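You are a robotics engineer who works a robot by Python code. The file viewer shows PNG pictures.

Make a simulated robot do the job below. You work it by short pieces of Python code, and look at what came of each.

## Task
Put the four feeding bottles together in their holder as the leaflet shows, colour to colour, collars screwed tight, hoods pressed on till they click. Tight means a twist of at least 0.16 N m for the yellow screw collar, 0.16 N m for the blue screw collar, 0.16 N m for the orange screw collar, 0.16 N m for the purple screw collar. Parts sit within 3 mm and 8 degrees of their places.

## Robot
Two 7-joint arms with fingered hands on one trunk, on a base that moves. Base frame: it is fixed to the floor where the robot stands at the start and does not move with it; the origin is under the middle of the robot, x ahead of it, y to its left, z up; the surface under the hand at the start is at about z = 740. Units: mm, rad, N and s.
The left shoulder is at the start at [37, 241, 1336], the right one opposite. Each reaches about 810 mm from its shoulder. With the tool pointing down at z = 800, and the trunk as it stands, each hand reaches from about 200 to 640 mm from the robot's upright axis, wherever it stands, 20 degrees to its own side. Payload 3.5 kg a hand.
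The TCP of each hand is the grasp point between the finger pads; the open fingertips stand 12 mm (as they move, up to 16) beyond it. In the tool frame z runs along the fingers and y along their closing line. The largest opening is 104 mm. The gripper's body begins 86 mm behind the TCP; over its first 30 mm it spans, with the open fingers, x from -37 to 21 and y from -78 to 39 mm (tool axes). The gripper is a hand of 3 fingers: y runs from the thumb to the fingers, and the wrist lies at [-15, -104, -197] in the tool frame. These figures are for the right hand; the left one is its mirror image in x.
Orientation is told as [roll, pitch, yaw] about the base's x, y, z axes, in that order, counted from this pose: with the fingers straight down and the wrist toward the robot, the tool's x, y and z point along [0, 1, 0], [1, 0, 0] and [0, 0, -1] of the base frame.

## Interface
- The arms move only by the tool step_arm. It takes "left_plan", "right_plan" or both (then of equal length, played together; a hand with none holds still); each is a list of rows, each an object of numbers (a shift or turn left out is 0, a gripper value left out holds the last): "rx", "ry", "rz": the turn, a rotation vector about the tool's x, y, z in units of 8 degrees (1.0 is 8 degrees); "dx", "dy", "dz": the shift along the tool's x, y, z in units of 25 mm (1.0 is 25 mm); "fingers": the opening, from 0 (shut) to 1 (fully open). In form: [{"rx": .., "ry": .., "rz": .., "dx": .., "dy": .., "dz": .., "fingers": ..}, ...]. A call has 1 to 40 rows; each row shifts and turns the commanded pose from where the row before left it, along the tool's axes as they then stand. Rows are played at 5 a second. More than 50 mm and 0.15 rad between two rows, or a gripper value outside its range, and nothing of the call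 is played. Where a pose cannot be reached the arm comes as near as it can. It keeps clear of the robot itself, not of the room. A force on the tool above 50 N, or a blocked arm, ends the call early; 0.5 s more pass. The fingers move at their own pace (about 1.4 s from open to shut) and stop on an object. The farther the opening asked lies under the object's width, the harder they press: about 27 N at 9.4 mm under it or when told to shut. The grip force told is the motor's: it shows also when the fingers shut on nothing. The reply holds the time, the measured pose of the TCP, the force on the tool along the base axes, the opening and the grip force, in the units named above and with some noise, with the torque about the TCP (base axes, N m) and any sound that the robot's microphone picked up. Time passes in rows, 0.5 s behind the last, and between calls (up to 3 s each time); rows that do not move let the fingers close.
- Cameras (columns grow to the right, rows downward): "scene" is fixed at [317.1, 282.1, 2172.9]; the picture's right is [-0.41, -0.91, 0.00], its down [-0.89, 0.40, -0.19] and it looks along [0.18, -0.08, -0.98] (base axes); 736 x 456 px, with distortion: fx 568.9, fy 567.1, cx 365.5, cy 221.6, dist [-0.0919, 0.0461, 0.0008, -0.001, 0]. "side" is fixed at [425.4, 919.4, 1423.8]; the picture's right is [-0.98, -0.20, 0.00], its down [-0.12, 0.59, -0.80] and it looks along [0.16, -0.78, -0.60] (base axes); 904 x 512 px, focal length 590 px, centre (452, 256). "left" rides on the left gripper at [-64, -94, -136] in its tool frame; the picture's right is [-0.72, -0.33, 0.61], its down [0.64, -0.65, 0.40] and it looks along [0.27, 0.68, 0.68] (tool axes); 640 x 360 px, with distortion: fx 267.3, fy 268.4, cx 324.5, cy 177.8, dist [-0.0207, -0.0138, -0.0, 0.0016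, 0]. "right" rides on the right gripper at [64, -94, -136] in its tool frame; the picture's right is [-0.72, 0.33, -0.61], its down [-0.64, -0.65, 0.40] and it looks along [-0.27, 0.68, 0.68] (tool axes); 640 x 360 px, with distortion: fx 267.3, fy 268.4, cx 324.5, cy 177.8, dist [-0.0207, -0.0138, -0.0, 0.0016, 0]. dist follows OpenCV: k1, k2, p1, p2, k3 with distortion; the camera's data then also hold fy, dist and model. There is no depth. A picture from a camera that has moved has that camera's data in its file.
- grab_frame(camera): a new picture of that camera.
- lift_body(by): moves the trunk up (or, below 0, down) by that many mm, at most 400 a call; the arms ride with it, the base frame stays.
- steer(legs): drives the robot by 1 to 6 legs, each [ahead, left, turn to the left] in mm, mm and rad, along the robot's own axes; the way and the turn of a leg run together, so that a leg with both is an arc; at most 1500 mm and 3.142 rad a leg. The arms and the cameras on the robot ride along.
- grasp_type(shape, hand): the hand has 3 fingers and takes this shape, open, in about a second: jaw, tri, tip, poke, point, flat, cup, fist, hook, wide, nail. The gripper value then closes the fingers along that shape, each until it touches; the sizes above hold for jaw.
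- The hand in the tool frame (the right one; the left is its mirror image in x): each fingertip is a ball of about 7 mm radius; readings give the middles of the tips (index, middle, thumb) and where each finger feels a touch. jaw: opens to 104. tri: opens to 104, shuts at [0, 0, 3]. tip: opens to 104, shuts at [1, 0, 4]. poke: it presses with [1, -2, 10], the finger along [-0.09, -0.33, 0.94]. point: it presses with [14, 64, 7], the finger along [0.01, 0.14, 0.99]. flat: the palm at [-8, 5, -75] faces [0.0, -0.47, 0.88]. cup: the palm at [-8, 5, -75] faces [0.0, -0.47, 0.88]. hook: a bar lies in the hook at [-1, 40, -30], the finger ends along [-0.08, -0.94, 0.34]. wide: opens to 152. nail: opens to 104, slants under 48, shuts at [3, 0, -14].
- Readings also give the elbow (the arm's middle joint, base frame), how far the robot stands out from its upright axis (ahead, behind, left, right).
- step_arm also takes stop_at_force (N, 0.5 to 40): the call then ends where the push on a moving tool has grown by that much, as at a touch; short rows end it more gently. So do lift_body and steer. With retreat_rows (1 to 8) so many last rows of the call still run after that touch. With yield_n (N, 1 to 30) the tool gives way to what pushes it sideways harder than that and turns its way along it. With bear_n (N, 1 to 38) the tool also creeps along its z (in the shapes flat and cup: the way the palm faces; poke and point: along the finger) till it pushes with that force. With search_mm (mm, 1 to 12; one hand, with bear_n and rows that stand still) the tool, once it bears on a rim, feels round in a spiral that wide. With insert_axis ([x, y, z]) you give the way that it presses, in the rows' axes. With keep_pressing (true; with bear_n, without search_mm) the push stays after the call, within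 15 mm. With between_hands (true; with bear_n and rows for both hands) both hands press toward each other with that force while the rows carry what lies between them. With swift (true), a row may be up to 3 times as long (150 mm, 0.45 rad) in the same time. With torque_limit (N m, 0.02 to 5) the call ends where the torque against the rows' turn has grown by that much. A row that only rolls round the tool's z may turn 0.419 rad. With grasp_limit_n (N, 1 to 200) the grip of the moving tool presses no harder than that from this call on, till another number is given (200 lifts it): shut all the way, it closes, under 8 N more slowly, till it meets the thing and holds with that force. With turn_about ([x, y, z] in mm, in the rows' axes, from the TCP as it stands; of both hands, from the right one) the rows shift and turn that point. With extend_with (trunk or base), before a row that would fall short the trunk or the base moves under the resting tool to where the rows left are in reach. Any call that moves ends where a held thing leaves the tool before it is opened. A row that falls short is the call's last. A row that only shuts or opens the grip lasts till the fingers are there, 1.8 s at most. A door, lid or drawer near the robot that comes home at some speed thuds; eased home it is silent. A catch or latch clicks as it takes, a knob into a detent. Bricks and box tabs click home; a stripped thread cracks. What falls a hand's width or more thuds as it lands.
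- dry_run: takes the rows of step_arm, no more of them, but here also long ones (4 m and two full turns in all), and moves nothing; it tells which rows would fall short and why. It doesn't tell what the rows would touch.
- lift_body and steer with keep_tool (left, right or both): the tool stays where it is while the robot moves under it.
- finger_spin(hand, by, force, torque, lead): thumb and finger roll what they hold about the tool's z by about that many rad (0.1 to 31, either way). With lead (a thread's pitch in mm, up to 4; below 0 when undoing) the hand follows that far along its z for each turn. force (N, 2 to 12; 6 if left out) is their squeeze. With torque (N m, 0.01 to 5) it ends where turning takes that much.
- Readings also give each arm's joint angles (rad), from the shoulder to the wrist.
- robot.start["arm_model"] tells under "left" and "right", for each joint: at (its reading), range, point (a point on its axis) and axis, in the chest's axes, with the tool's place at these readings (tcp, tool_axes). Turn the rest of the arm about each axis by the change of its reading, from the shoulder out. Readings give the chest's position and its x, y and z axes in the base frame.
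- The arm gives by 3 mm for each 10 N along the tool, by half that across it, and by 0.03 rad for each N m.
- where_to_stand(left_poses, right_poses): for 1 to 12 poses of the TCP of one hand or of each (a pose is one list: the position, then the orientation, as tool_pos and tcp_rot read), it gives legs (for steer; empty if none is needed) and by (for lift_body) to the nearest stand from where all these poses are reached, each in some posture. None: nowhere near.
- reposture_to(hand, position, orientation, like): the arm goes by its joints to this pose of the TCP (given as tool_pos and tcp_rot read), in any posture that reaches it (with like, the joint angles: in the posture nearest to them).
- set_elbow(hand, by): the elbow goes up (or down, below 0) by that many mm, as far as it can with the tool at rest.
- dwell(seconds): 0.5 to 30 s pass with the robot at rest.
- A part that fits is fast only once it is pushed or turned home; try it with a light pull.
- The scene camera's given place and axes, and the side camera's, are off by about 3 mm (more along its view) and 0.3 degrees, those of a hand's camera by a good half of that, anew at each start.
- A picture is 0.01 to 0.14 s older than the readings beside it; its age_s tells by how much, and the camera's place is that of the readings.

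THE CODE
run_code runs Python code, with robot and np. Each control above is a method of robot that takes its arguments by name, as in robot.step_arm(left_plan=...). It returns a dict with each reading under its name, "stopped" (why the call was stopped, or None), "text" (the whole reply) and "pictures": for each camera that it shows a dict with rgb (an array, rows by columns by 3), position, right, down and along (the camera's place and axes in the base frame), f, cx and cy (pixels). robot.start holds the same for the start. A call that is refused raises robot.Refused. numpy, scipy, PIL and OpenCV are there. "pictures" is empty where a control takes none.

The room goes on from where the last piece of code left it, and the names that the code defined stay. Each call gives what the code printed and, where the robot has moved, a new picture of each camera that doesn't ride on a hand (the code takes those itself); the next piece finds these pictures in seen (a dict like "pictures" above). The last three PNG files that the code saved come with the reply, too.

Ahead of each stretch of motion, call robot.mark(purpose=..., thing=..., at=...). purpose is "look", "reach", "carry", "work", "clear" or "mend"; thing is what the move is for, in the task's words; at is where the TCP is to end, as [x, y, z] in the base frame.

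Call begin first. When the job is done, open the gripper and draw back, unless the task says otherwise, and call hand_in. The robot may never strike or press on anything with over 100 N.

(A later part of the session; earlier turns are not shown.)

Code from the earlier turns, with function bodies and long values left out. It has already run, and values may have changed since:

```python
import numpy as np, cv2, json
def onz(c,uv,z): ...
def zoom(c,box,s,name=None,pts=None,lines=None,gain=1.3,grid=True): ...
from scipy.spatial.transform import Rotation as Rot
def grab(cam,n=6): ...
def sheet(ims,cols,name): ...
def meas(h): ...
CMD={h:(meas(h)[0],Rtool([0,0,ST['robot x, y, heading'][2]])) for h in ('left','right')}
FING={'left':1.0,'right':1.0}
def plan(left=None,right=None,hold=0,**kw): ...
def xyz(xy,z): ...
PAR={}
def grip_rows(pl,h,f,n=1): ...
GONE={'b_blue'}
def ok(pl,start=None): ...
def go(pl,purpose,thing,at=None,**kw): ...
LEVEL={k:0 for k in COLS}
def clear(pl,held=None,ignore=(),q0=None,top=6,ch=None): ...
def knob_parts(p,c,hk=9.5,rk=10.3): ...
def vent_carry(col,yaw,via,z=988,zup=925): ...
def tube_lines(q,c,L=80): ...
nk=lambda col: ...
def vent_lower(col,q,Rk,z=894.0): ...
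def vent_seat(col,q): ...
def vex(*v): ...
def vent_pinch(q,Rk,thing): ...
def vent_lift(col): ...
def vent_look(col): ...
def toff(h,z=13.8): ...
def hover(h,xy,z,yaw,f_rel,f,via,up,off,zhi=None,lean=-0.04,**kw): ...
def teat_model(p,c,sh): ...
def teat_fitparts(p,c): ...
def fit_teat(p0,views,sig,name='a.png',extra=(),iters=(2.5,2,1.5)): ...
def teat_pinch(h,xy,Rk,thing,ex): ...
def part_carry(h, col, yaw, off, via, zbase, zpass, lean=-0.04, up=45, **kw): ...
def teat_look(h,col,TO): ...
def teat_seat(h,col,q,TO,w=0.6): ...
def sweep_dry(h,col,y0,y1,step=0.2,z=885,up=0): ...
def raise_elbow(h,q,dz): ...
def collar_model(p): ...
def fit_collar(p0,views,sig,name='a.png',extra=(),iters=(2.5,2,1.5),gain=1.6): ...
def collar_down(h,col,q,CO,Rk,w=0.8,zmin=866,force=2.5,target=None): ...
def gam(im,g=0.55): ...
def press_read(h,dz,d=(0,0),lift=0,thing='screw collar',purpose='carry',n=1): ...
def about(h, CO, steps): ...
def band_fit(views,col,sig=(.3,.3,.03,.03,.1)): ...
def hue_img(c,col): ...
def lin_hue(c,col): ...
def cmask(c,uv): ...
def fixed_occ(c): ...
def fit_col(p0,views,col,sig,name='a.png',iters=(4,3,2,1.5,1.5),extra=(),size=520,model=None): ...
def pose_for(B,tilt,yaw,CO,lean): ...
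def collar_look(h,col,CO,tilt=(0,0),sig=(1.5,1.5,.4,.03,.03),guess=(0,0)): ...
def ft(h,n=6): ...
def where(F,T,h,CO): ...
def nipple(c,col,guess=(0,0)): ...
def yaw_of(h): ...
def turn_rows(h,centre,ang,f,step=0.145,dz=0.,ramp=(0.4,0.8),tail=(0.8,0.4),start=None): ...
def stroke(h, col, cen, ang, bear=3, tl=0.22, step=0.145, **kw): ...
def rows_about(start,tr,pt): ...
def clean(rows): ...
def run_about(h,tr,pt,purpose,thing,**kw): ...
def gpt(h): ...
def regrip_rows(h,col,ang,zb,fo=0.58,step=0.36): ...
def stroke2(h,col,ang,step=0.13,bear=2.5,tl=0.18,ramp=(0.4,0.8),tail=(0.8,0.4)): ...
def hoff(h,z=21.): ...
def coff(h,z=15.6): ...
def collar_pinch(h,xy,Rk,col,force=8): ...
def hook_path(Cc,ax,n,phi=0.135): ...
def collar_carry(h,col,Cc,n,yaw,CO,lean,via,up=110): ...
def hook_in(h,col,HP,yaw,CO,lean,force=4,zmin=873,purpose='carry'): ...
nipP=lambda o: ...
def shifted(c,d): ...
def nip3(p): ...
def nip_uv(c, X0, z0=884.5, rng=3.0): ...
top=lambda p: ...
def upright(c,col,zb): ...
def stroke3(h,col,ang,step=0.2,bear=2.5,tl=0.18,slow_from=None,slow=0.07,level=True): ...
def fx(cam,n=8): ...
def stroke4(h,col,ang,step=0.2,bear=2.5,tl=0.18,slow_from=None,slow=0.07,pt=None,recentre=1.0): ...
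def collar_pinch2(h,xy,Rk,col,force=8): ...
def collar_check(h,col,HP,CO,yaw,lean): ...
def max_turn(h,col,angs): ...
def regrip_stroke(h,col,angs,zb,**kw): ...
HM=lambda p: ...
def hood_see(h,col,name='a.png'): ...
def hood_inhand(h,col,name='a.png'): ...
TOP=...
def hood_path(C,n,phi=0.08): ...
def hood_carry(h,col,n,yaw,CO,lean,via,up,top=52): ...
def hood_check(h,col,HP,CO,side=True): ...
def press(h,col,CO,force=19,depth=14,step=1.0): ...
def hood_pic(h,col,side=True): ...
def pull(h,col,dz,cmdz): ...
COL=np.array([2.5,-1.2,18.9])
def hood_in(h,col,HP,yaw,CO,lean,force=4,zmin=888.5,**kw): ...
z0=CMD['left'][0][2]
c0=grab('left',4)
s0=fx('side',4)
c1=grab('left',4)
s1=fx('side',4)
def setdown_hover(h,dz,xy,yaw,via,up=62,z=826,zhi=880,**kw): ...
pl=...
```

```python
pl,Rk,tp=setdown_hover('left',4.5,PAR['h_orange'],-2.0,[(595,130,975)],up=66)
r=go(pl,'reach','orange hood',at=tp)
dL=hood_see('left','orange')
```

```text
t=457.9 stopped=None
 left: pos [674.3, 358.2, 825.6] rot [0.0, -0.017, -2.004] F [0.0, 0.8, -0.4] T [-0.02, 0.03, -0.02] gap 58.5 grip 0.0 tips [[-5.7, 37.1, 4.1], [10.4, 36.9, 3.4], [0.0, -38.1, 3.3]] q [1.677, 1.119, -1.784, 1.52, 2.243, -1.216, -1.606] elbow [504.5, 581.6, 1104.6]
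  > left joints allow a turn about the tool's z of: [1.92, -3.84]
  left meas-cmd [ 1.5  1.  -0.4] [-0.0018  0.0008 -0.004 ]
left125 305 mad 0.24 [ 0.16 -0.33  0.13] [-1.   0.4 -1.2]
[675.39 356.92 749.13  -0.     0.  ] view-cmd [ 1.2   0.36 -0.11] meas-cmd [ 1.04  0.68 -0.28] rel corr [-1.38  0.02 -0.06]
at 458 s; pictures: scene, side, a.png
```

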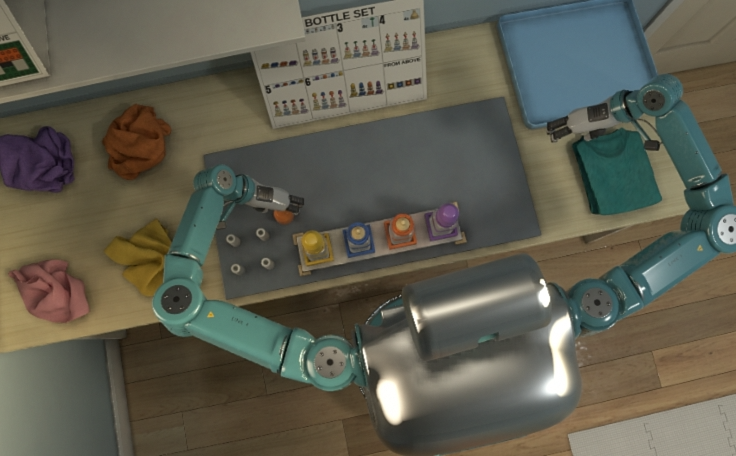

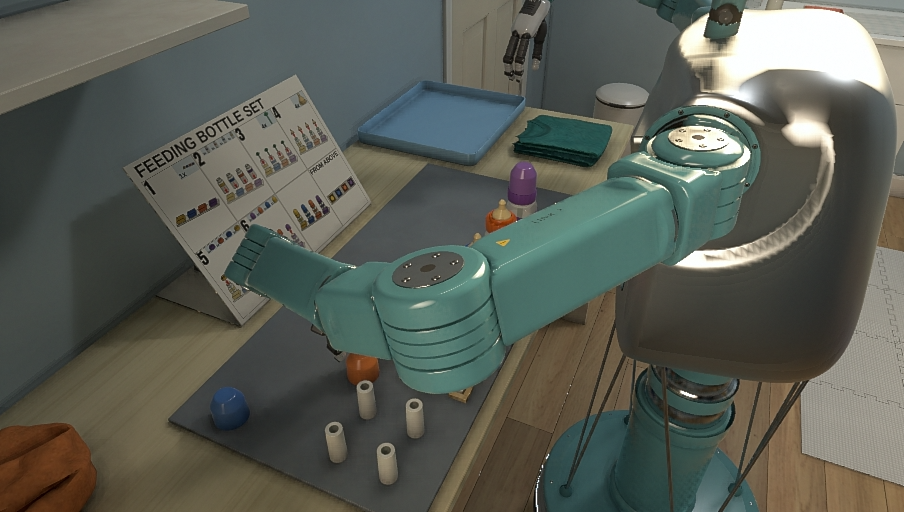

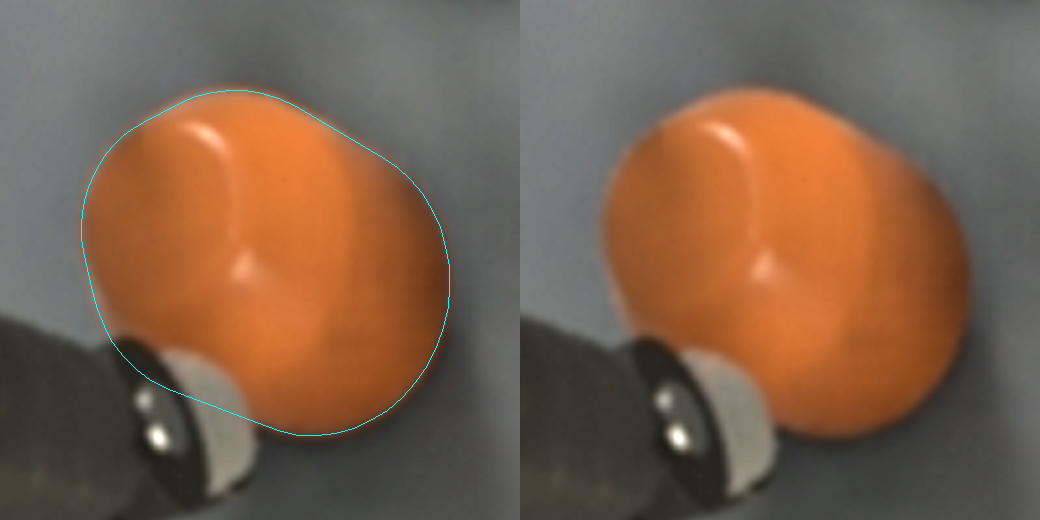

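```python
def hood_pinch(h,col,d,Rk,force=17):
    tp=xyz(PAR['h_'+col]+0.8*d[:2],749.3+0.5*d[2])-Rk@hoff(h,19.5)
    pl=plan(**{h:[(tp+[0,0,30],Rk,0.58),(tp,Rk,0.58)]},acc=8,vend=3,blend=6); grip_rows(pl,h,0.0,2)
    r=go(pl,'reach','%s hood'%col,grasp_limit_n=force)
    return hood_inhand(h,col)
q=hood_pinch('left','orange',dL,Rk)
```

```text
t=461.2 stopped=None
 left: pos [673.4, 357.5, 768.7] rot [0.0, -0.017, -2.004] F [0.0, 0.4, -0.1] T [0.05, 0.0, 0.0] gap 39.6 grip 12.1 tips [[-5.9, 26.2, 4.1], [10.9, 27.0, 3.8], [0.4, -28.0, 2.9]] q [1.569, 1.084, -1.785, 1.468, 2.236, -1.136, -1.682] elbow [508.0, 577.3, 1075.1]
  > left_mean force: [0.12, 0.35, 0.12]
  > left_touch: [[-6.6, 22.0, 3.4], [9.8, 21.2, 4.3], [1.6, -23.8, 2.4]]
  > right_mean force: [-0.06, -0.06, -0.12]
  > left joints allow a turn about the tool's z of: [1.92, -0.873]
  left meas-cmd [ 1.7  0.2 -0.1] [-0.0018  0.0008 -0.004 ]
left126 350 mad 0.24 [ 0.62 -0.77 -0.13] [-0.5  1.2 -0.7]
[675.8   355.88  749.328   0.      0.   ] view-cmd [ 0.61 -0.07 -0.42] in tool [ 3.33 -0.3  19.  ] [-0.003  0.016 -1.   ] kin z 19.4
at 461 s; pictures: scene, side, a.png
```

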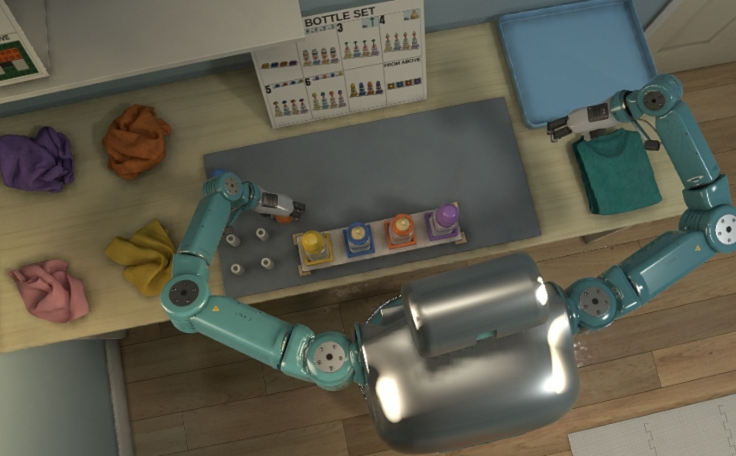

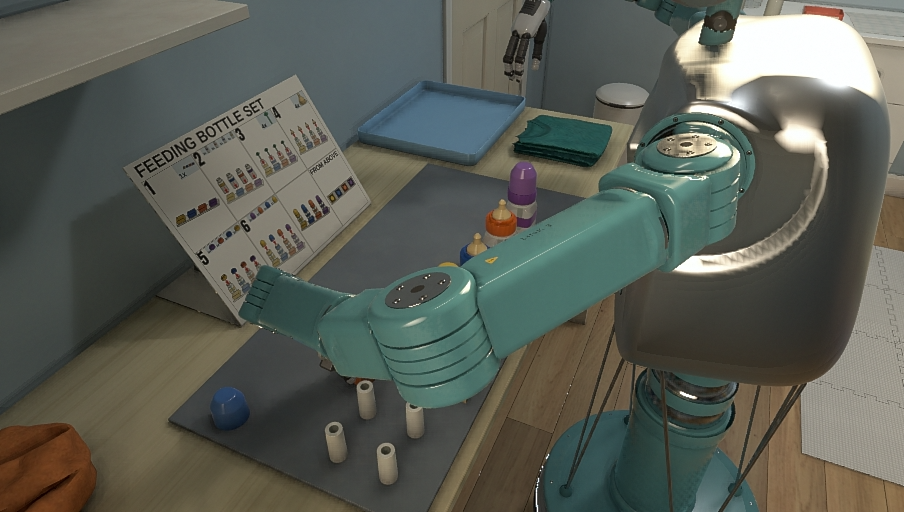

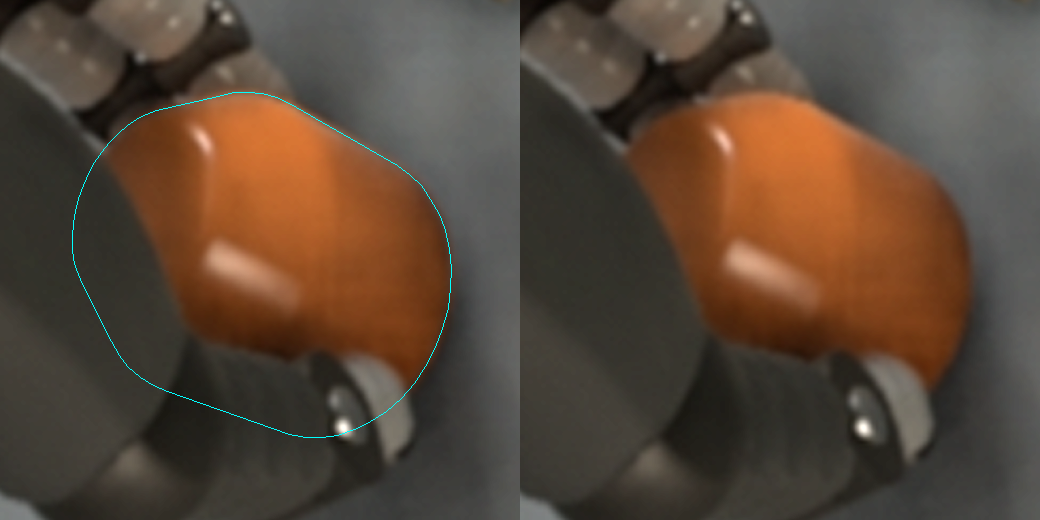

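```python
GONE.add('h_orange')
COL=np.array([3.2,-0.4,19.1]); leanL=-0.016; yawL=-1.9; nL=-np.array([np.cos(yawL),np.sin(yawL)])
pl,HP=hood_carry('left','orange',nL,yawL,COL,leanL,[(600,215,985,-1.95)],165,top=55)
ex=[(*pose_for(b,t,yawL,COL,leanL),0.0) for b,t in (HP[4],HP[-1],(xyz(TOP['orange'],880),np.zeros(2)))]
clear({'left':pl['left']+ex},held=(24,19,42),top=8,ignore=('A_orange',)); assert ok({'left':pl['left']+ex})
print([t[0].round(0).tolist() for t in pl['left']])
```

```text
left rows 21 ikerr 0.1 end q [ 1.98  0.7  -1.87  2.24  1.74 -0.69 -0.25] elbow [ 571.  479. 1157.] min elbow z 1080
    [('fing', 'A_purple', 26, 20), ('thumb', 'v_0s', 29, 0), ('held', 'A_blue', 34, 11), ('held', 'v_0s', 35, 0), ('held', 'A_yellow', 35, 7), ('tip', 'v_0s', 36, 0), ('thumb', 'A_blue', 39, 20), ('fing', 'p_0', 41, 0)]
[[672.0, 357.0, 778.0], [672.0, 357.0, 796.0], [672.0, 357.0, 823.0], [672.0, 357.0, 858.0], [671.0, 354.0, 894.0], [663.0, 340.0, 926.0], [651.0, 315.0, 948.0], [635.0, 285.0, 960.0], [620.0, 254.0, 971.0], [602.0, 224.0, 979.0], [581.0, 195.0, 982.0], [557.0, 168.0, 981.0], [533.0, 142.0, 979.0], [513.0, 120.0, 976.0], [507.0, 113.0, 956.0], [507.0, 113.0, 938.0], [507.0, 113.0, 927.0], [507.0, 113.0, 922.0]]
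at 461 s; pictures: scene, side
```

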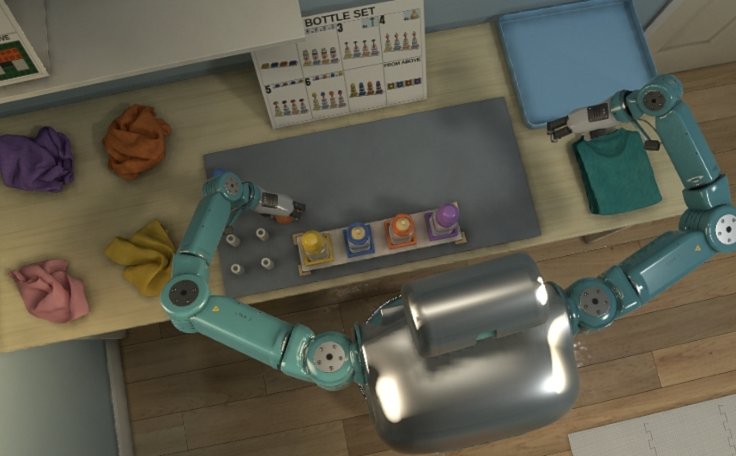

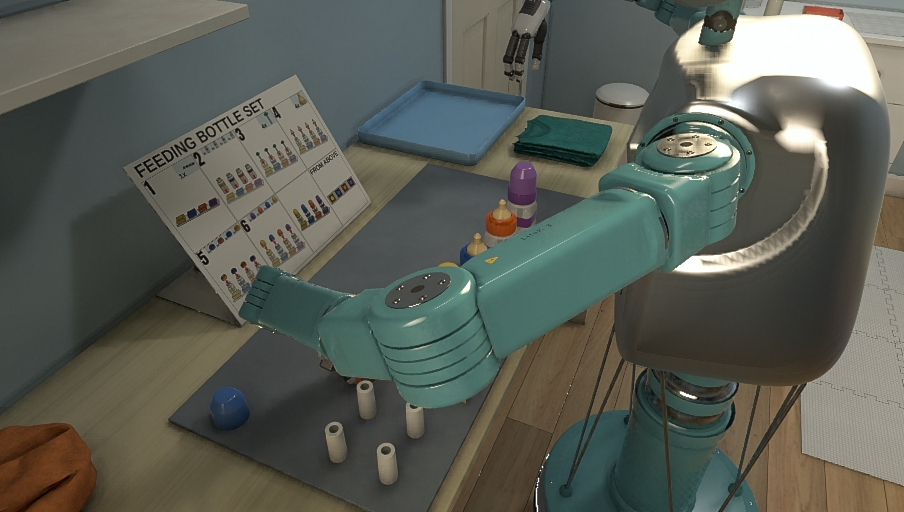

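```python
r=go(pl,'carry','orange hood')
cr,c,pv,Rv=hood_check('left','orange',HP,COL,side=True)
```

```text
t=465.2 stopped=None
 left: pos [507.9, 112.9, 920.3] rot [-0.006, -0.092, -1.9] F [-0.2, -0.3, -0.5] T [-0.01, 0.01, -0.03] gap 39.0 grip 12.0 tips [[-5.9, 26.2, 4.1], [10.9, 27.0, 3.8], [0.4, -28.0, 2.9]] q [1.967, 0.775, -1.819, 2.258, 1.847, -0.686, -0.347] elbow [564.7, 500.5, 1155.5]
  > left_touch: [[-5.0, 21.5, 4.7], [9.5, 22.1, 4.6], [1.0, -22.8, 2.7]]
  > left joints allow a turn about the tool's z of: [3.316, -0.175]
  left meas-cmd [ 1.1 -0.5 -1.4] [ 0.0058  0.0043 -0.0006]
kin: meas-plan [ 1.02 -0.35 -1.39]
left127 260 mad 0.27 [ 0.36 -0.22 -0.06] [ 0.5  1.1 -0.5]
view: tool-based minus plan [-0.17  0.35 -0.16]
at 465 s; pictures: scene, side, a.png
```

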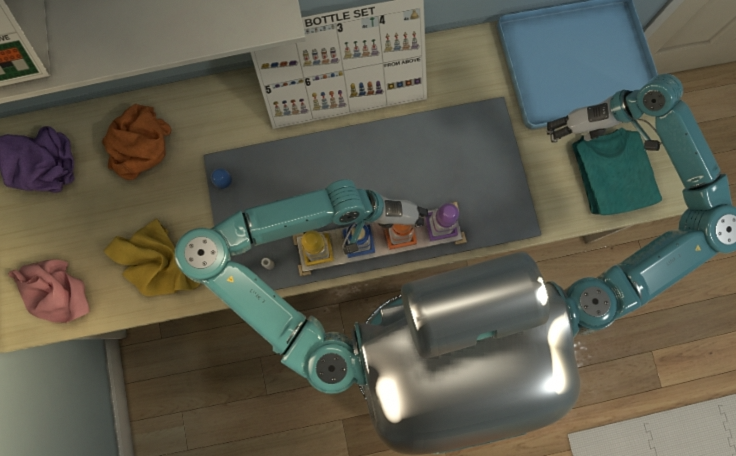

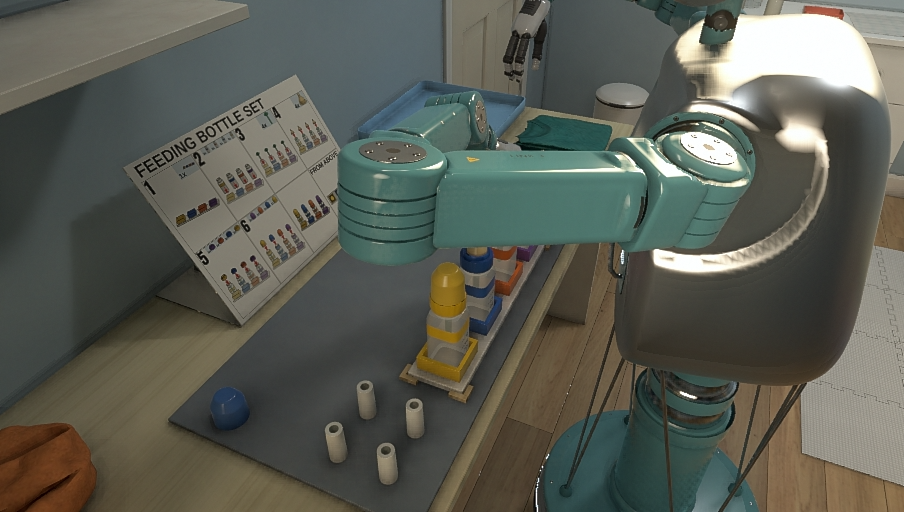

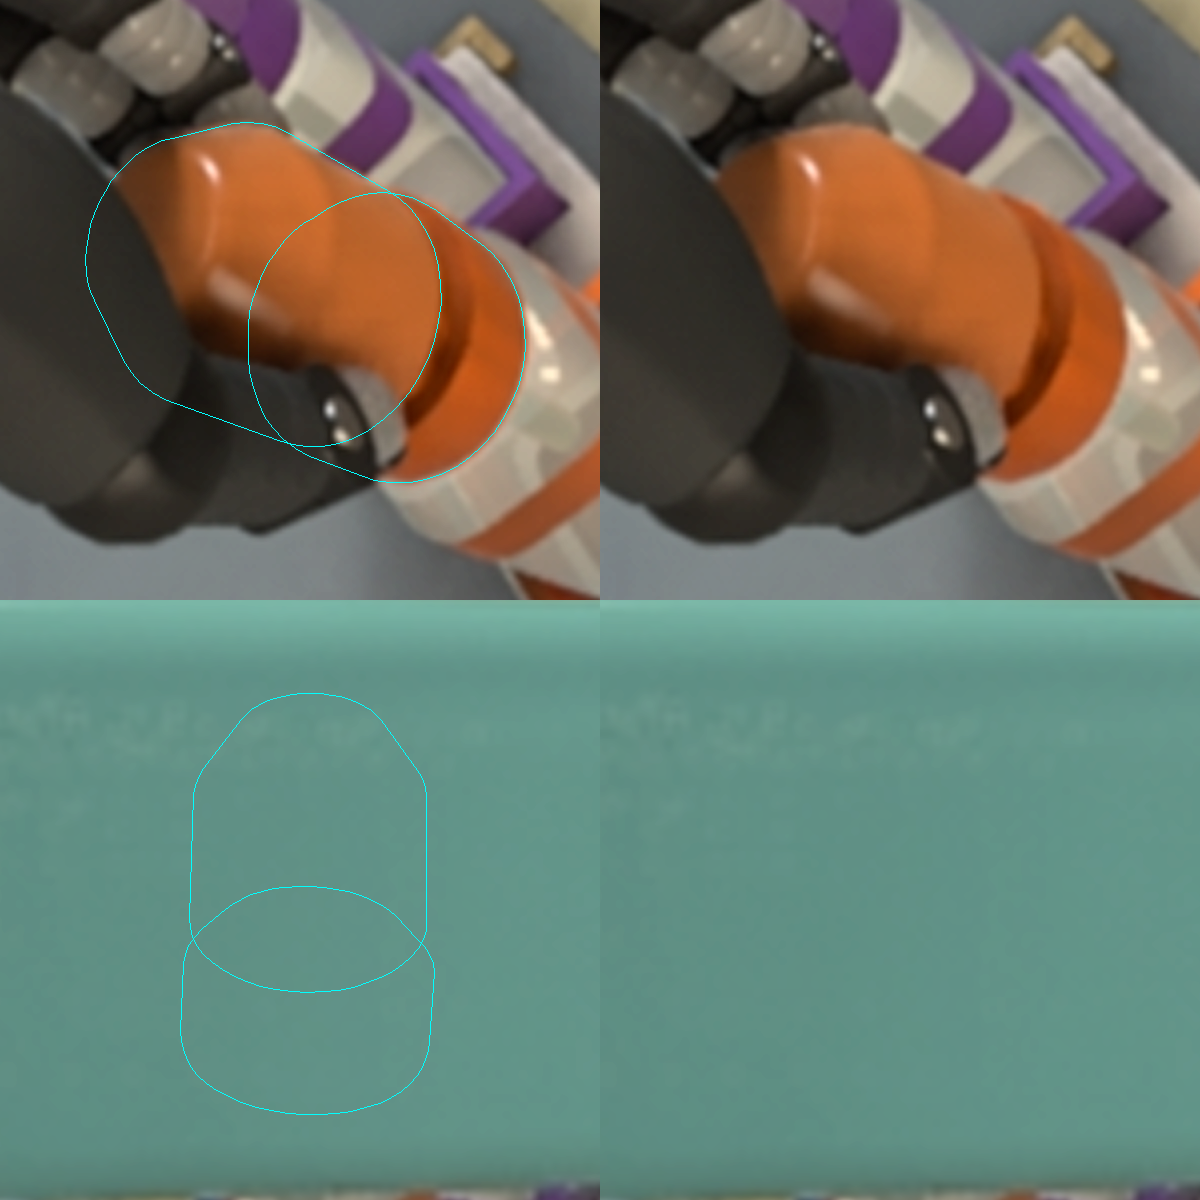

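```python
p1,R1=pose_for(*HP[0],yawL,COL,leanL); CMD['left']=(p1+[0.1,0.2,-0.4],Rot.from_rotvec([0.003,0.002,0.0]).as_matrix()@R1)
r=hood_in('left','orange',HP,yawL,COL,leanL,grasp_limit_n=17)
p,R=meas('left'); Bz=(p+R@COL)[2]
if r['stopped'] and 890.5<Bz<894.2:
    z0=CMD['left'][0][2]; pl0=CMD['left'][0].copy()
    r=press('left','orange',COL,depth=13)
hood_pic('left','orange',False)
```

```text
t=468.0 stopped=stopped in row 11 (left hand): the force on the tool changed by as much as was asked; the commanded pose now lies on the row's line, as far along as the tool got
 left: pos [507.3, 109.9, 911.4] rot [-0.002, -0.011, -1.903] F [0.2, 0.2, 1.6] T [0.02, 0.0, 0.01] gap 39.2 grip 17.2 tips [[-5.9, 26.2, 4.1], [10.9, 27.0, 3.8], [-0.5, -28.3, 3.8]] q [2.033, 0.698, -1.871, 2.253, 1.796, -0.7, -0.251] elbow [572.6, 478.7, 1168.4]
  > left_touch: [[-5.7, 22.8, 4.0], [9.7, 22.0, 3.7], [1.3, -22.6, 2.3]]
  > left joints allow a turn about the tool's z of: [3.316, -0.698]
  > stopped in row 11 (left hand): the force on the tool changed by as much as was asked; the commanded pose now lies on the row's line, as far along as the tool got
  left meas-cmd [ 1.6 -0.3  3.7] [ 0.0054  0.0003 -0.003 ]
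  CMD reset
B [  1.6  -0.2 892.3]
t=471.2 stopped=stopped in row 13 (left hand): the force on the tool changed by as much as was asked; the commanded pose now lies on the row's line, as far along as the tool got
 left: pos [505.5, 108.5, 909.0] rot [0.001, -0.018, -1.897] F [-0.9, 0.6, 4.0] T [0.0, -0.02, 0.07] gap 39.5 grip 16.9 tips [[-5.9, 26.2, 4.1], [10.9, 27.0, 3.8], [-0.5, -28.3, 3.8]] q [2.023, 0.7, -1.871, 2.257, 1.77, -0.691, -0.236] elbow [572.9, 480.5, 1162.2]
  > left_touch: [[-4.5, 22.0, 3.7], [10.3, 22.2, 4.4], [-0.5, -22.7, 3.1]]
  > left joints allow a turn about the tool's z of: [3.316, -0.698]
  > heard: snap
  > stopped in row 13 (left hand): the force on the tool changed by as much as was asked; the commanded pose now lies on the row's line, as far along as the tool got
  left meas-cmd [-1.8 -1.4 10.6] [-0.0076 -0.0006  0.006 ]
  CMD reset
B [ -0.2  -1.7 889.9]
['heard: snap']
left128 278 mad 0.27 [-0.1  -0.49 -0.61] [ 0.8  0.1 -1. ]
at 471 s; pictures: scene, side, a.png
```

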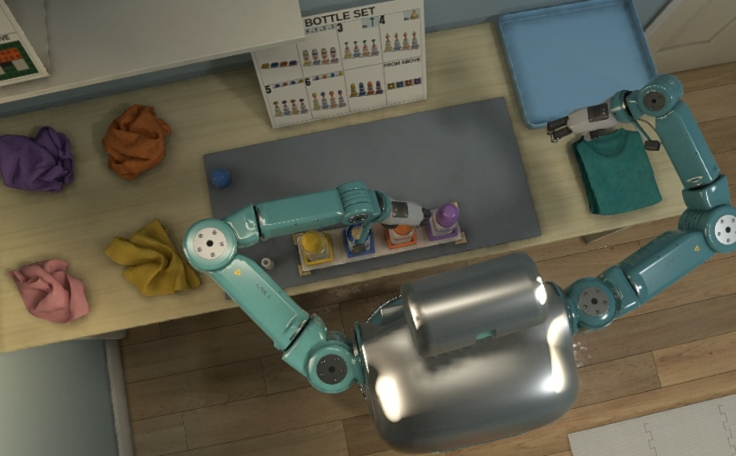

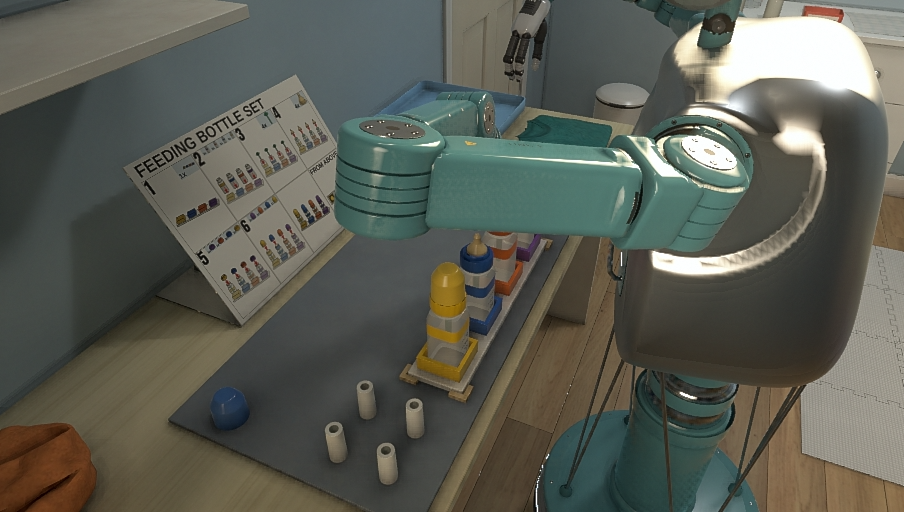

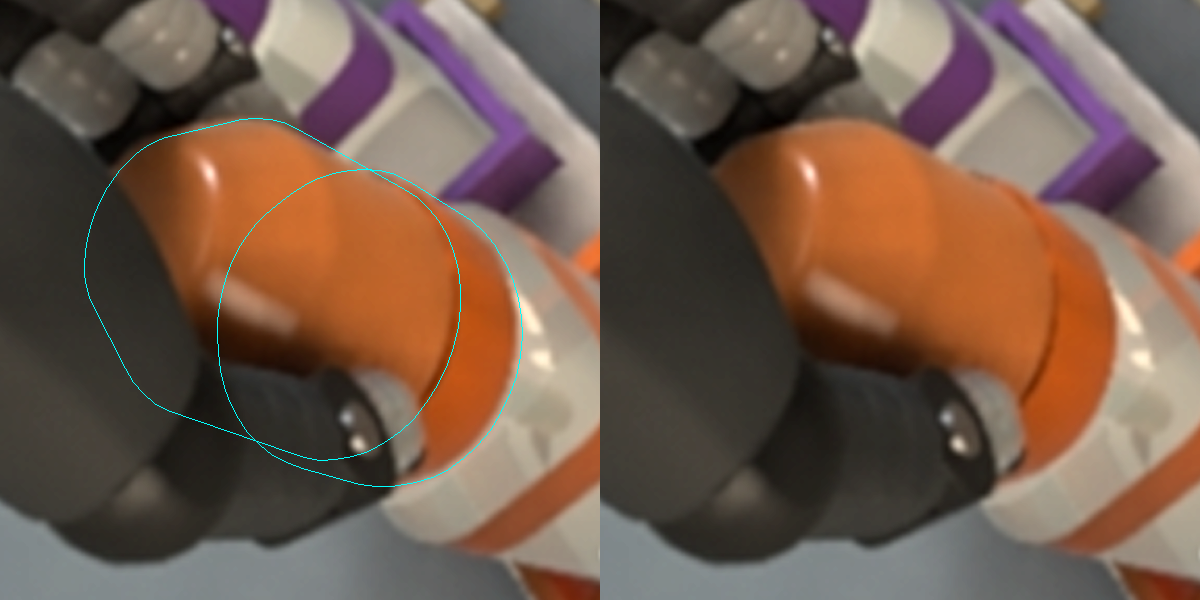

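```python
c0=grab('left',4); s0=fx('side',4)
r=pull('left','orange',4.8,CMD['left'][0][2]-1.2)
c1=grab('left',4); s1=fx('side',4)
sheet([zoom(c_,(260,170,500,350),2.5,grid=False,gain=1.5) for c_ in (c0,c1)]+[zoom(c_,(450,210,570,300),5,gain=1.3) for c_ in (s0,s1)],2,'a.png')
```

```text
t=472.2 stopped=None
 left: pos [506.1, 109.5, 910.8] rot [0.001, -0.018, -1.899] F [-0.1, 0.5, -0.2] T [-0.02, 0.0, 0.05] gap 39.5 grip 11.5 tips [[-5.9, 26.2, 4.1], [10.9, 27.0, 3.8], [-0.5, -28.3, 3.8]] q [2.025, 0.705, -1.866, 2.258, 1.778, -0.696, -0.241] elbow [572.0, 482.6, 1168.2]
  > left_touch: [[-5.6, 21.2, 4.5], [9.9, 22.1, 4.6], [1.6, -23.1, 3.6]]
  > left joints allow a turn about the tool's z of: [3.316, -0.698]
  left meas-cmd [ 0.6  1.  -1.8] [ 0.     0.    -0.002]
at 472 s; pictures: scene, side, a.png
```

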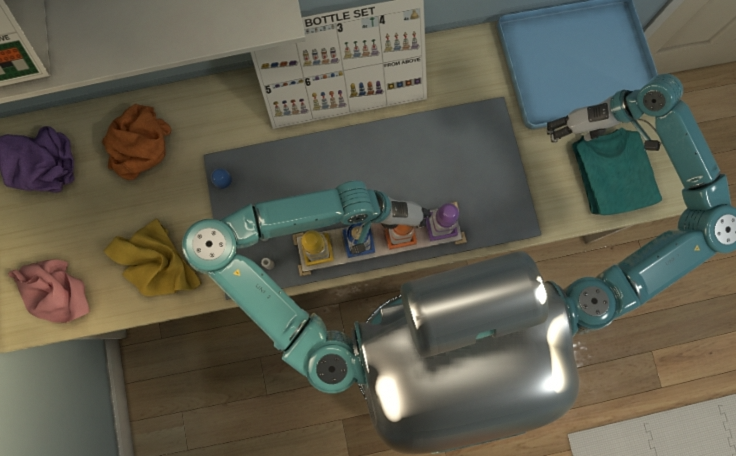

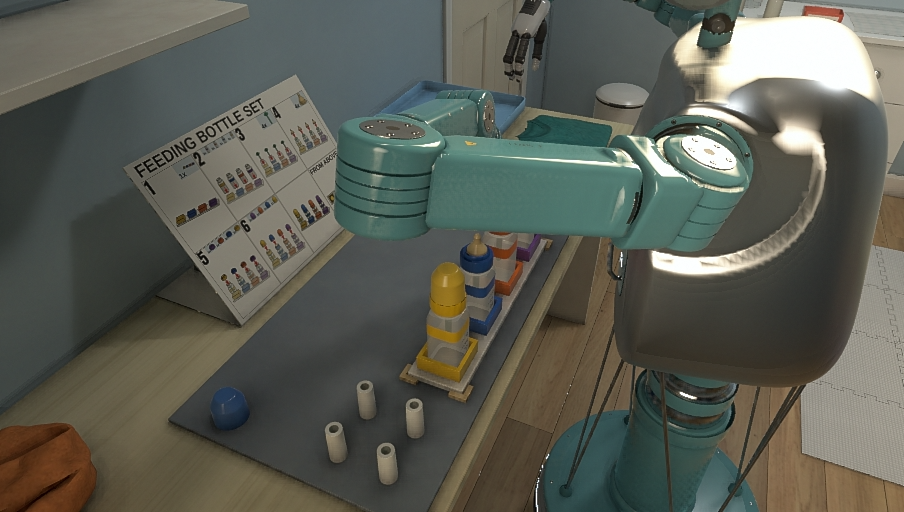

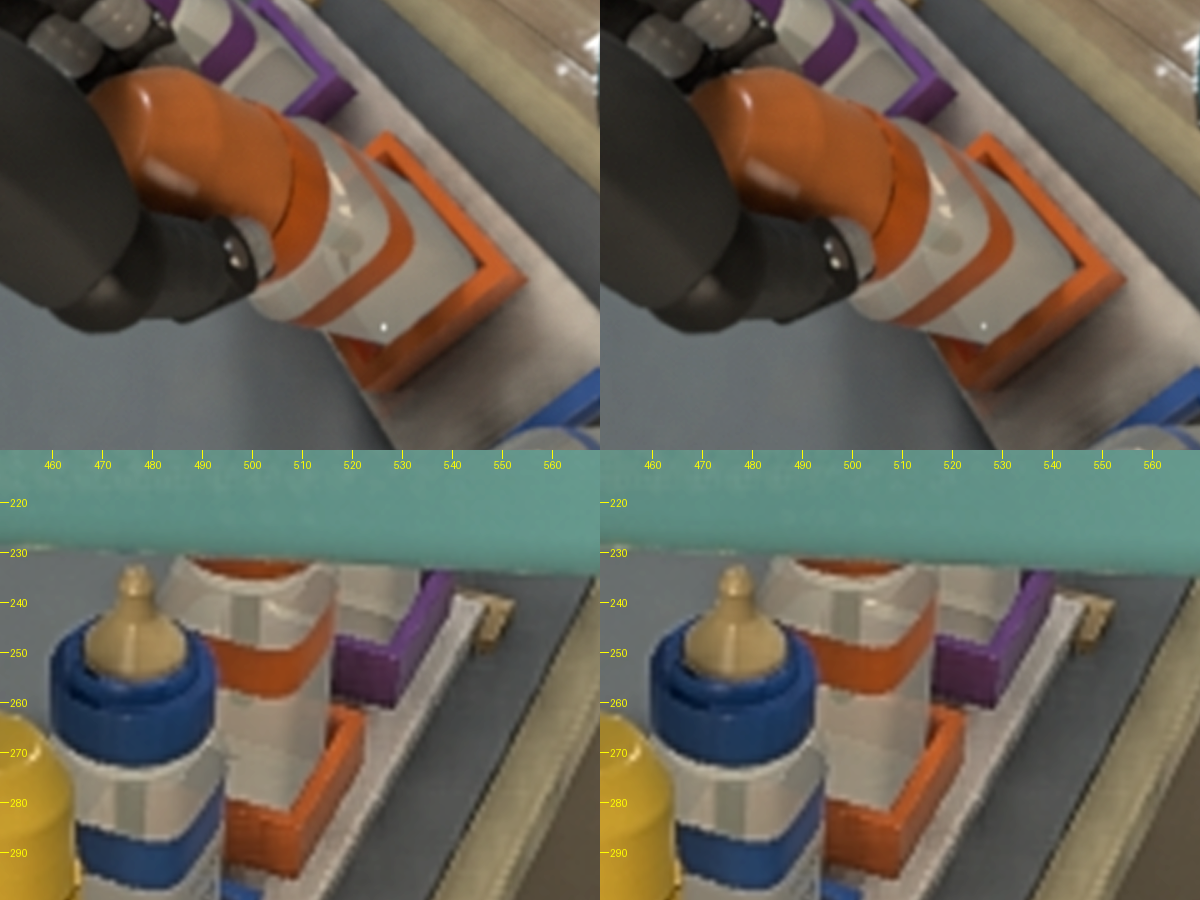

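```python
LEVEL['orange']=5
s=fx('scene',4); c=fx('side',4)
print('leaflet corner',onz(s,(275,128),748).round(0),onz(c,(240,324),748).round(0))
for yw in (-1.6,-1.3,-1.0):
    pl,Rk,tp=setdown_hover('left',3.2,PAR['h_blue'],yw,[(625,195,975)],up=66)
    pl2={'left':pl['left']+[(tp+[0,0,24],Rk,0.58),(tp,Rk,0.58)]}
    print(yw); qe=clear(pl2,top=10); print(ok(pl2))
for t in pl['left']: print(t[0].round(0),t[2],end=' ')
```

```text
leaflet corner [905. 288. 748.] [909. 295. 748.]
-1.6
left rows 23 ikerr 26.4 end q [ 1.51  0.61 -1.65  0.09  2.42 -1.58 -1.99] elbow [ 570.  476. 1045.] min elbow z 1045
    [('tip', 'A_orange', -1, 0), ('thumb', 'A_orange', 2, 0), ('tip', 'h_blue', 4, 21), ('thumb', 'h_blue', 7, 22), ('fing', 'A_orange', 8, 0), ('fing', 'h_blue', 12, 22), ('fing', 'A_purple', 16, 2), ('tip', 'A_purple', 32, 2), ('palm', 'A_orange', 33, 1), ('palm', 'h_blue', 35, 22)]
DRY: left hand would fall short: row 18, 19, 22, 23 (row 18: the arm is stretched; short by 4.0 mm and 0.0 rad; the last pose is in reach with the trunk moved by -150.0 mm; with extend_with the robot looks for a place from which the rows are in reach)
False
-1.3
left rows 23 ikerr 0.3 end q [ 1.5   0.81 -1.67  0.48  2.46 -1.24 -1.66] elbow [ 553.  511. 1045.] min elbow z 1045
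    [('tip', 'A_orange', -1, 0), ('thumb', 'A_orange', 2, 0), ('tip', 'h_blue', 4, 21), ('thumb', 'h_blue', 7, 22), ('fing', 'A_orange', 8, 0), ('fing', 'h_blue', 12, 22), ('fing', 'A_purple', 16, 2), ('tip', 'A_purple', 32, 2), ('palm', 'A_orange', 33, 1), ('palm', 'h_blue', 35, 22)]
True
-1.0
left rows 23 ikerr 0.3 end q [ 1.53  1.02 -1.74  0.91  2.39 -0.87 -1.27] elbow [ 521.  562. 1063.] min elbow z 1063
    [('tip', 'A_orange', -1, 0), ('thumb', 'A_orange', 2, 0), ('tip', 'h_blue', 4, 21), ('thumb', 'h_blue', 7, 22), ('fing', 'A_orange', 8, 0), ('fing', 'h_blue', 12, 22), ('fing', 'A_purple', 16, 2), ('tip', 'A_purple', 32, 2), ('palm', 'A_orange', 33, 1), ('palm', 'h_blue', 35, 22)]
True
[506. 109. 910.] 0.0 [506. 109. 909.] 0.0 [506. 109. 909.] 0.58 [506. 109. 920.] 0.58 [506. 109. 942.] 0.58 [518. 118. 970.] 0.58 [551. 142. 975.] 0.58 [584. 166. 975.] 0.58 [616. 192. 973.] 0.5799999999999998 [644. 221. 966.] 0.58 [668. 253. 955.] 0.58 [692. 285. 944.] 0.58 [716. 317. 932.] 0.58 [740. 349. 921.] 0.58 [764. 380. 910.] 0.58 [788. 412. 899.] 0.58 [810. 442. 888.] 0.5800000000000001 [824. 461. 869.] 0.58 [828. 466. 847.] 0.5800000000000001 [828. 466. 833.] 0.58 [828. 466. 826.] 0.58
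at 472 s; pictures: scene, side
```

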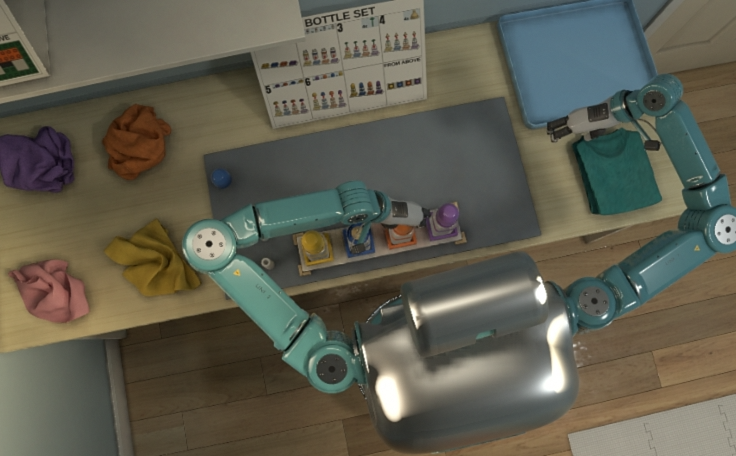

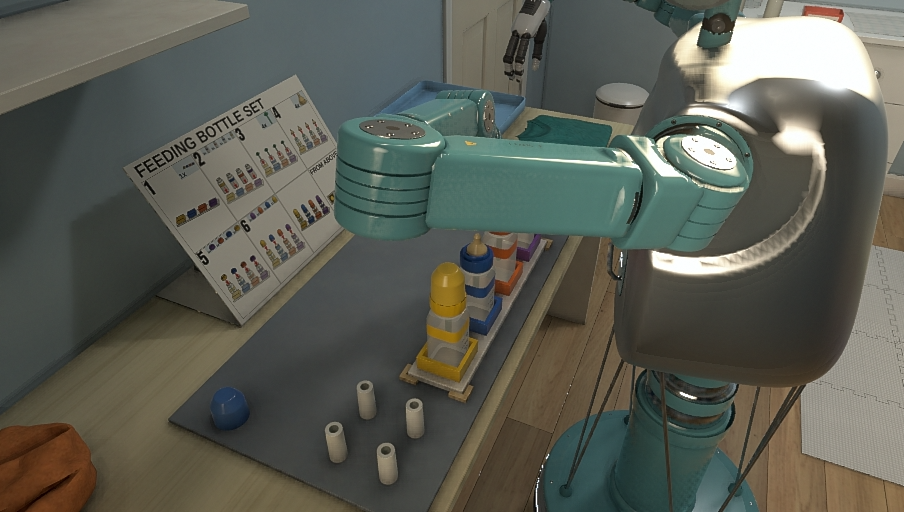

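```python
pl,Rk,tp=setdown_hover('left',3.4,PAR['h_blue'],-1.1,[(625,195,975)],up=66)
r=go(pl,'reach','blue hood',at=tp)
dL=hood_see('left','blue')
```

```text
t=477.8 stopped=None
 left: pos [829.1, 467.3, 825.6] rot [0.003, -0.013, -1.102] F [0.0, -0.1, -0.2] T [0.0, 0.01, 0.0] gap 60.0 grip 0.0 tips [[-5.8, 36.9, 3.2], [10.8, 37.5, 5.0], [-0.1, -39.1, 3.3]] q [1.635, 1.031, -1.7, 0.904, 2.316, -1.044, -1.272] elbow [520.8, 562.0, 1085.3]
  > left joints allow a turn about the tool's z of: [0.349, -0.524]
  left meas-cmd [ 1.2  0.7 -0.4] [ 0.0031 -0.0018 -0.002 ]
[830.93 469.2  749.19  -0.    -0.  ] view-cmd [1.78 0.29 0.19] meas-cmd [ 0.82  0.52 -0.28] rel corr [-1.05  0.62 -0.3 ]
at 478 s; pictures: scene, side, a.png
```

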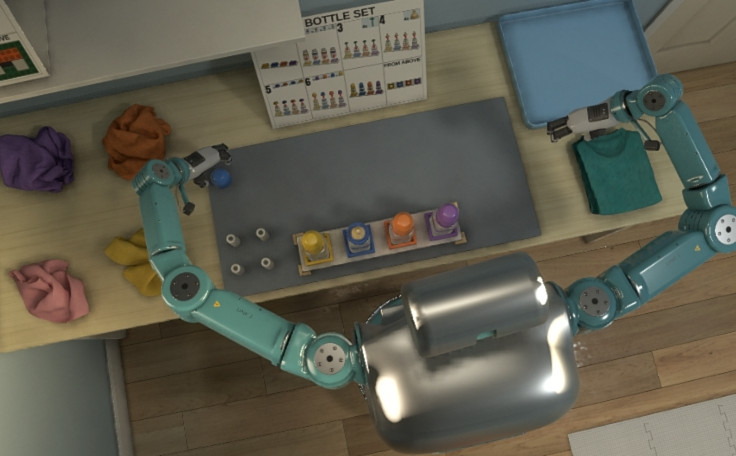

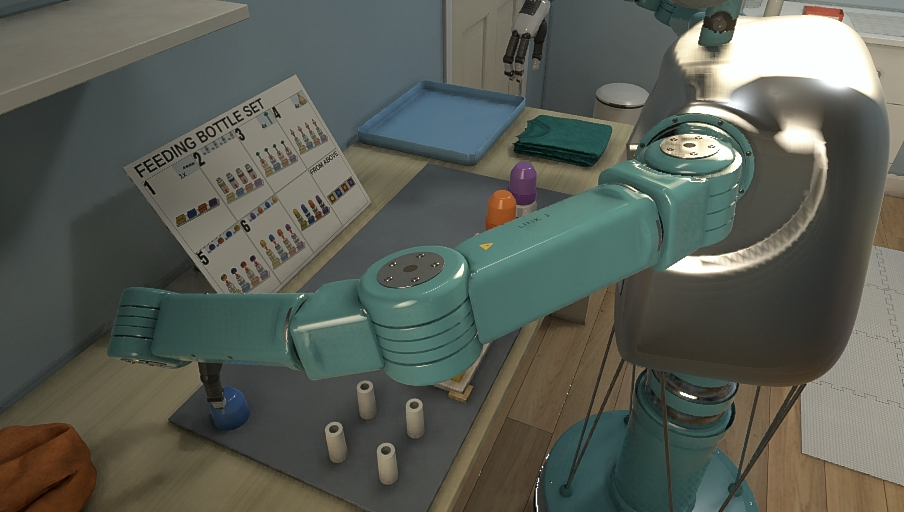

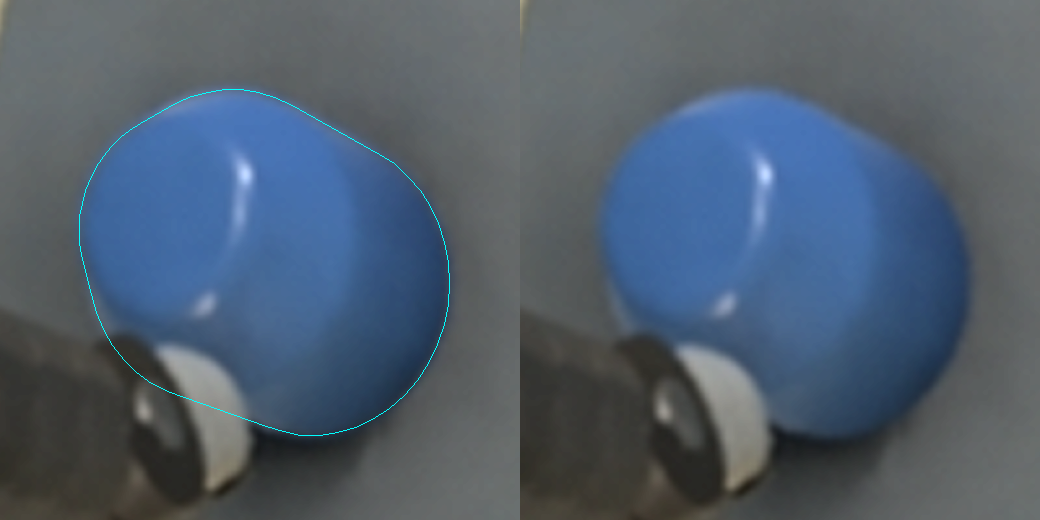

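```python
q=hood_pinch('left','blue',dL,Rk)
GONE.add('h_blue')
COL=np.array([3.0,-0.7,19.1]); leanL=-0.015
for yawL in (-1.6,-1.9,-2.2):
    nL=-np.array([np.cos(yawL),np.sin(yawL)])
    pl,HP=hood_carry('left','blue',nL,yawL,COL,leanL,[(650,290,985,yawL+0.25)],130,top=60)
    ex=[(*pose_for(b,t,yawL,COL,leanL),0.0) for b,t in (HP[4],HP[-1],(xyz(TOP['blue'],880),np.zeros(2)))]
    print(yawL); clear({'left':pl['left']+ex},held=(24,19,42),top=8,ignore=('A_blue',)); print(ok({'left':pl['left']+ex}))
print([t[0].round(0).tolist() for t in pl['left']])
```

```text
t=480.9 stopped=None
 left: pos [828.2, 466.9, 768.4] rot [0.002, -0.012, -1.102] F [-0.3, 0.7, 0.2] T [0.03, 0.01, -0.03] gap 39.1 grip 17.0 tips [[-5.4, 24.8, 4.3], [10.8, 25.5, 4.8], [-0.1, -28.6, 2.7]] q [1.478, 0.963, -1.637, 0.784, 2.368, -0.998, -1.393] elbow [529.4, 549.6, 1056.6]
  > left_mean force: [0.19, 0.09, -0.06]
  > left_touch: [[-5.6, 20.8, 3.5], [10.5, 22.5, 4.4], [1.2, -23.9, 2.4]]
  > right_mean force: [0.02, 0.06, 0.41]
  > left joints allow a turn about the tool's z of: [0.175, -0.524]
  left meas-cmd [ 1.1 -0.2 -0.3] [ 0.0036 -0.0004 -0.002 ]
[830.744 470.161 749.315   0.001   0.002] view-cmd [0.05 1.58 1.02] in tool [ 3.61 -0.18 20.29] [ 0.003  0.012 -1.   ] kin z 19.1
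-1.6
left rows 22 ikerr 0.2 end q [ 1.9   1.16 -1.8   2.44  1.6  -0.8  -0.15] elbow [ 497.  591. 1128.] min elbow z 1062
    [('fing', 'A_orange', 24, 21), ('thumb', 'A_yellow', 26, 21), ('held', 'A_yellow', 33, 12), ('tip', 'A_yellow', 37, 13), ('tip', 'A_orange', 41, 20), ('held', 'A_orange', 49, 21), ('palm', 'A_orange', 56, 21), ('palm', 'A_yellow', 57, 21)]
True
-1.9
left rows 22 ikerr 0.2 end q [ 1.87  1.1  -1.76  2.31  1.89 -0.89 -0.62] elbow [ 511.  579. 1126.] min elbow z 1062
    [('thumb', 'A_yellow', 24, 19), ('fing', 'A_orange', 25, 21), ('held', 'A_yellow', 34, 13), ('tip', 'A_yellow', 40, 13), ('tip', 'A_orange', 42, 20), ('held', 'A_orange', 50, 21), ('palm', 'A_orange', 55, 21), ('palm', 'A_yellow', 58, 21)]
True
-2.2
left rows 22 ikerr 0.3 end q [ 1.83  1.01 -1.71  2.19  2.07 -1.05 -0.97] elbow [ 529.  559. 1122.] min elbow z 1062
    [('fing', 'A_orange', 25, 21), ('thumb', 'A_yellow', 28, 21), ('held', 'A_yellow', 34, 13), ('tip', 'A_orange', 42, 20), ('tip', 'A_yellow', 43, 16), ('held', 'A_orange', 51, 21), ('palm', 'A_orange', 55, 21), ('palm', 'A_yellow', 61, 21)]
True
[[827.0, 467.0, 778.0], [827.0, 467.0, 798.0], [827.0, 467.0, 828.0], [824.0, 463.0, 865.0], [810.0, 449.0, 897.0], [788.0, 427.0, 917.0], [763.0, 402.0, 930.0], [737.0, 377.0, 942.0], [712.0, 352.0, 955.0], [687.0, 327.0, 967.0], [660.0, 302.0, 978.0], [631.0, 279.0, 983.0], [599.0, 258.0, 984.0], [568.0, 238.0, 983.0], [540.0, 221.0, 981.0], [531.0, 215.0, 959.0], [531.0, 215.0, 939.0], [531.0, 215.0, 927.0], [531.0, 215.0, 922.0]]
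at 481 s; pictures: scene, side, a.png
```

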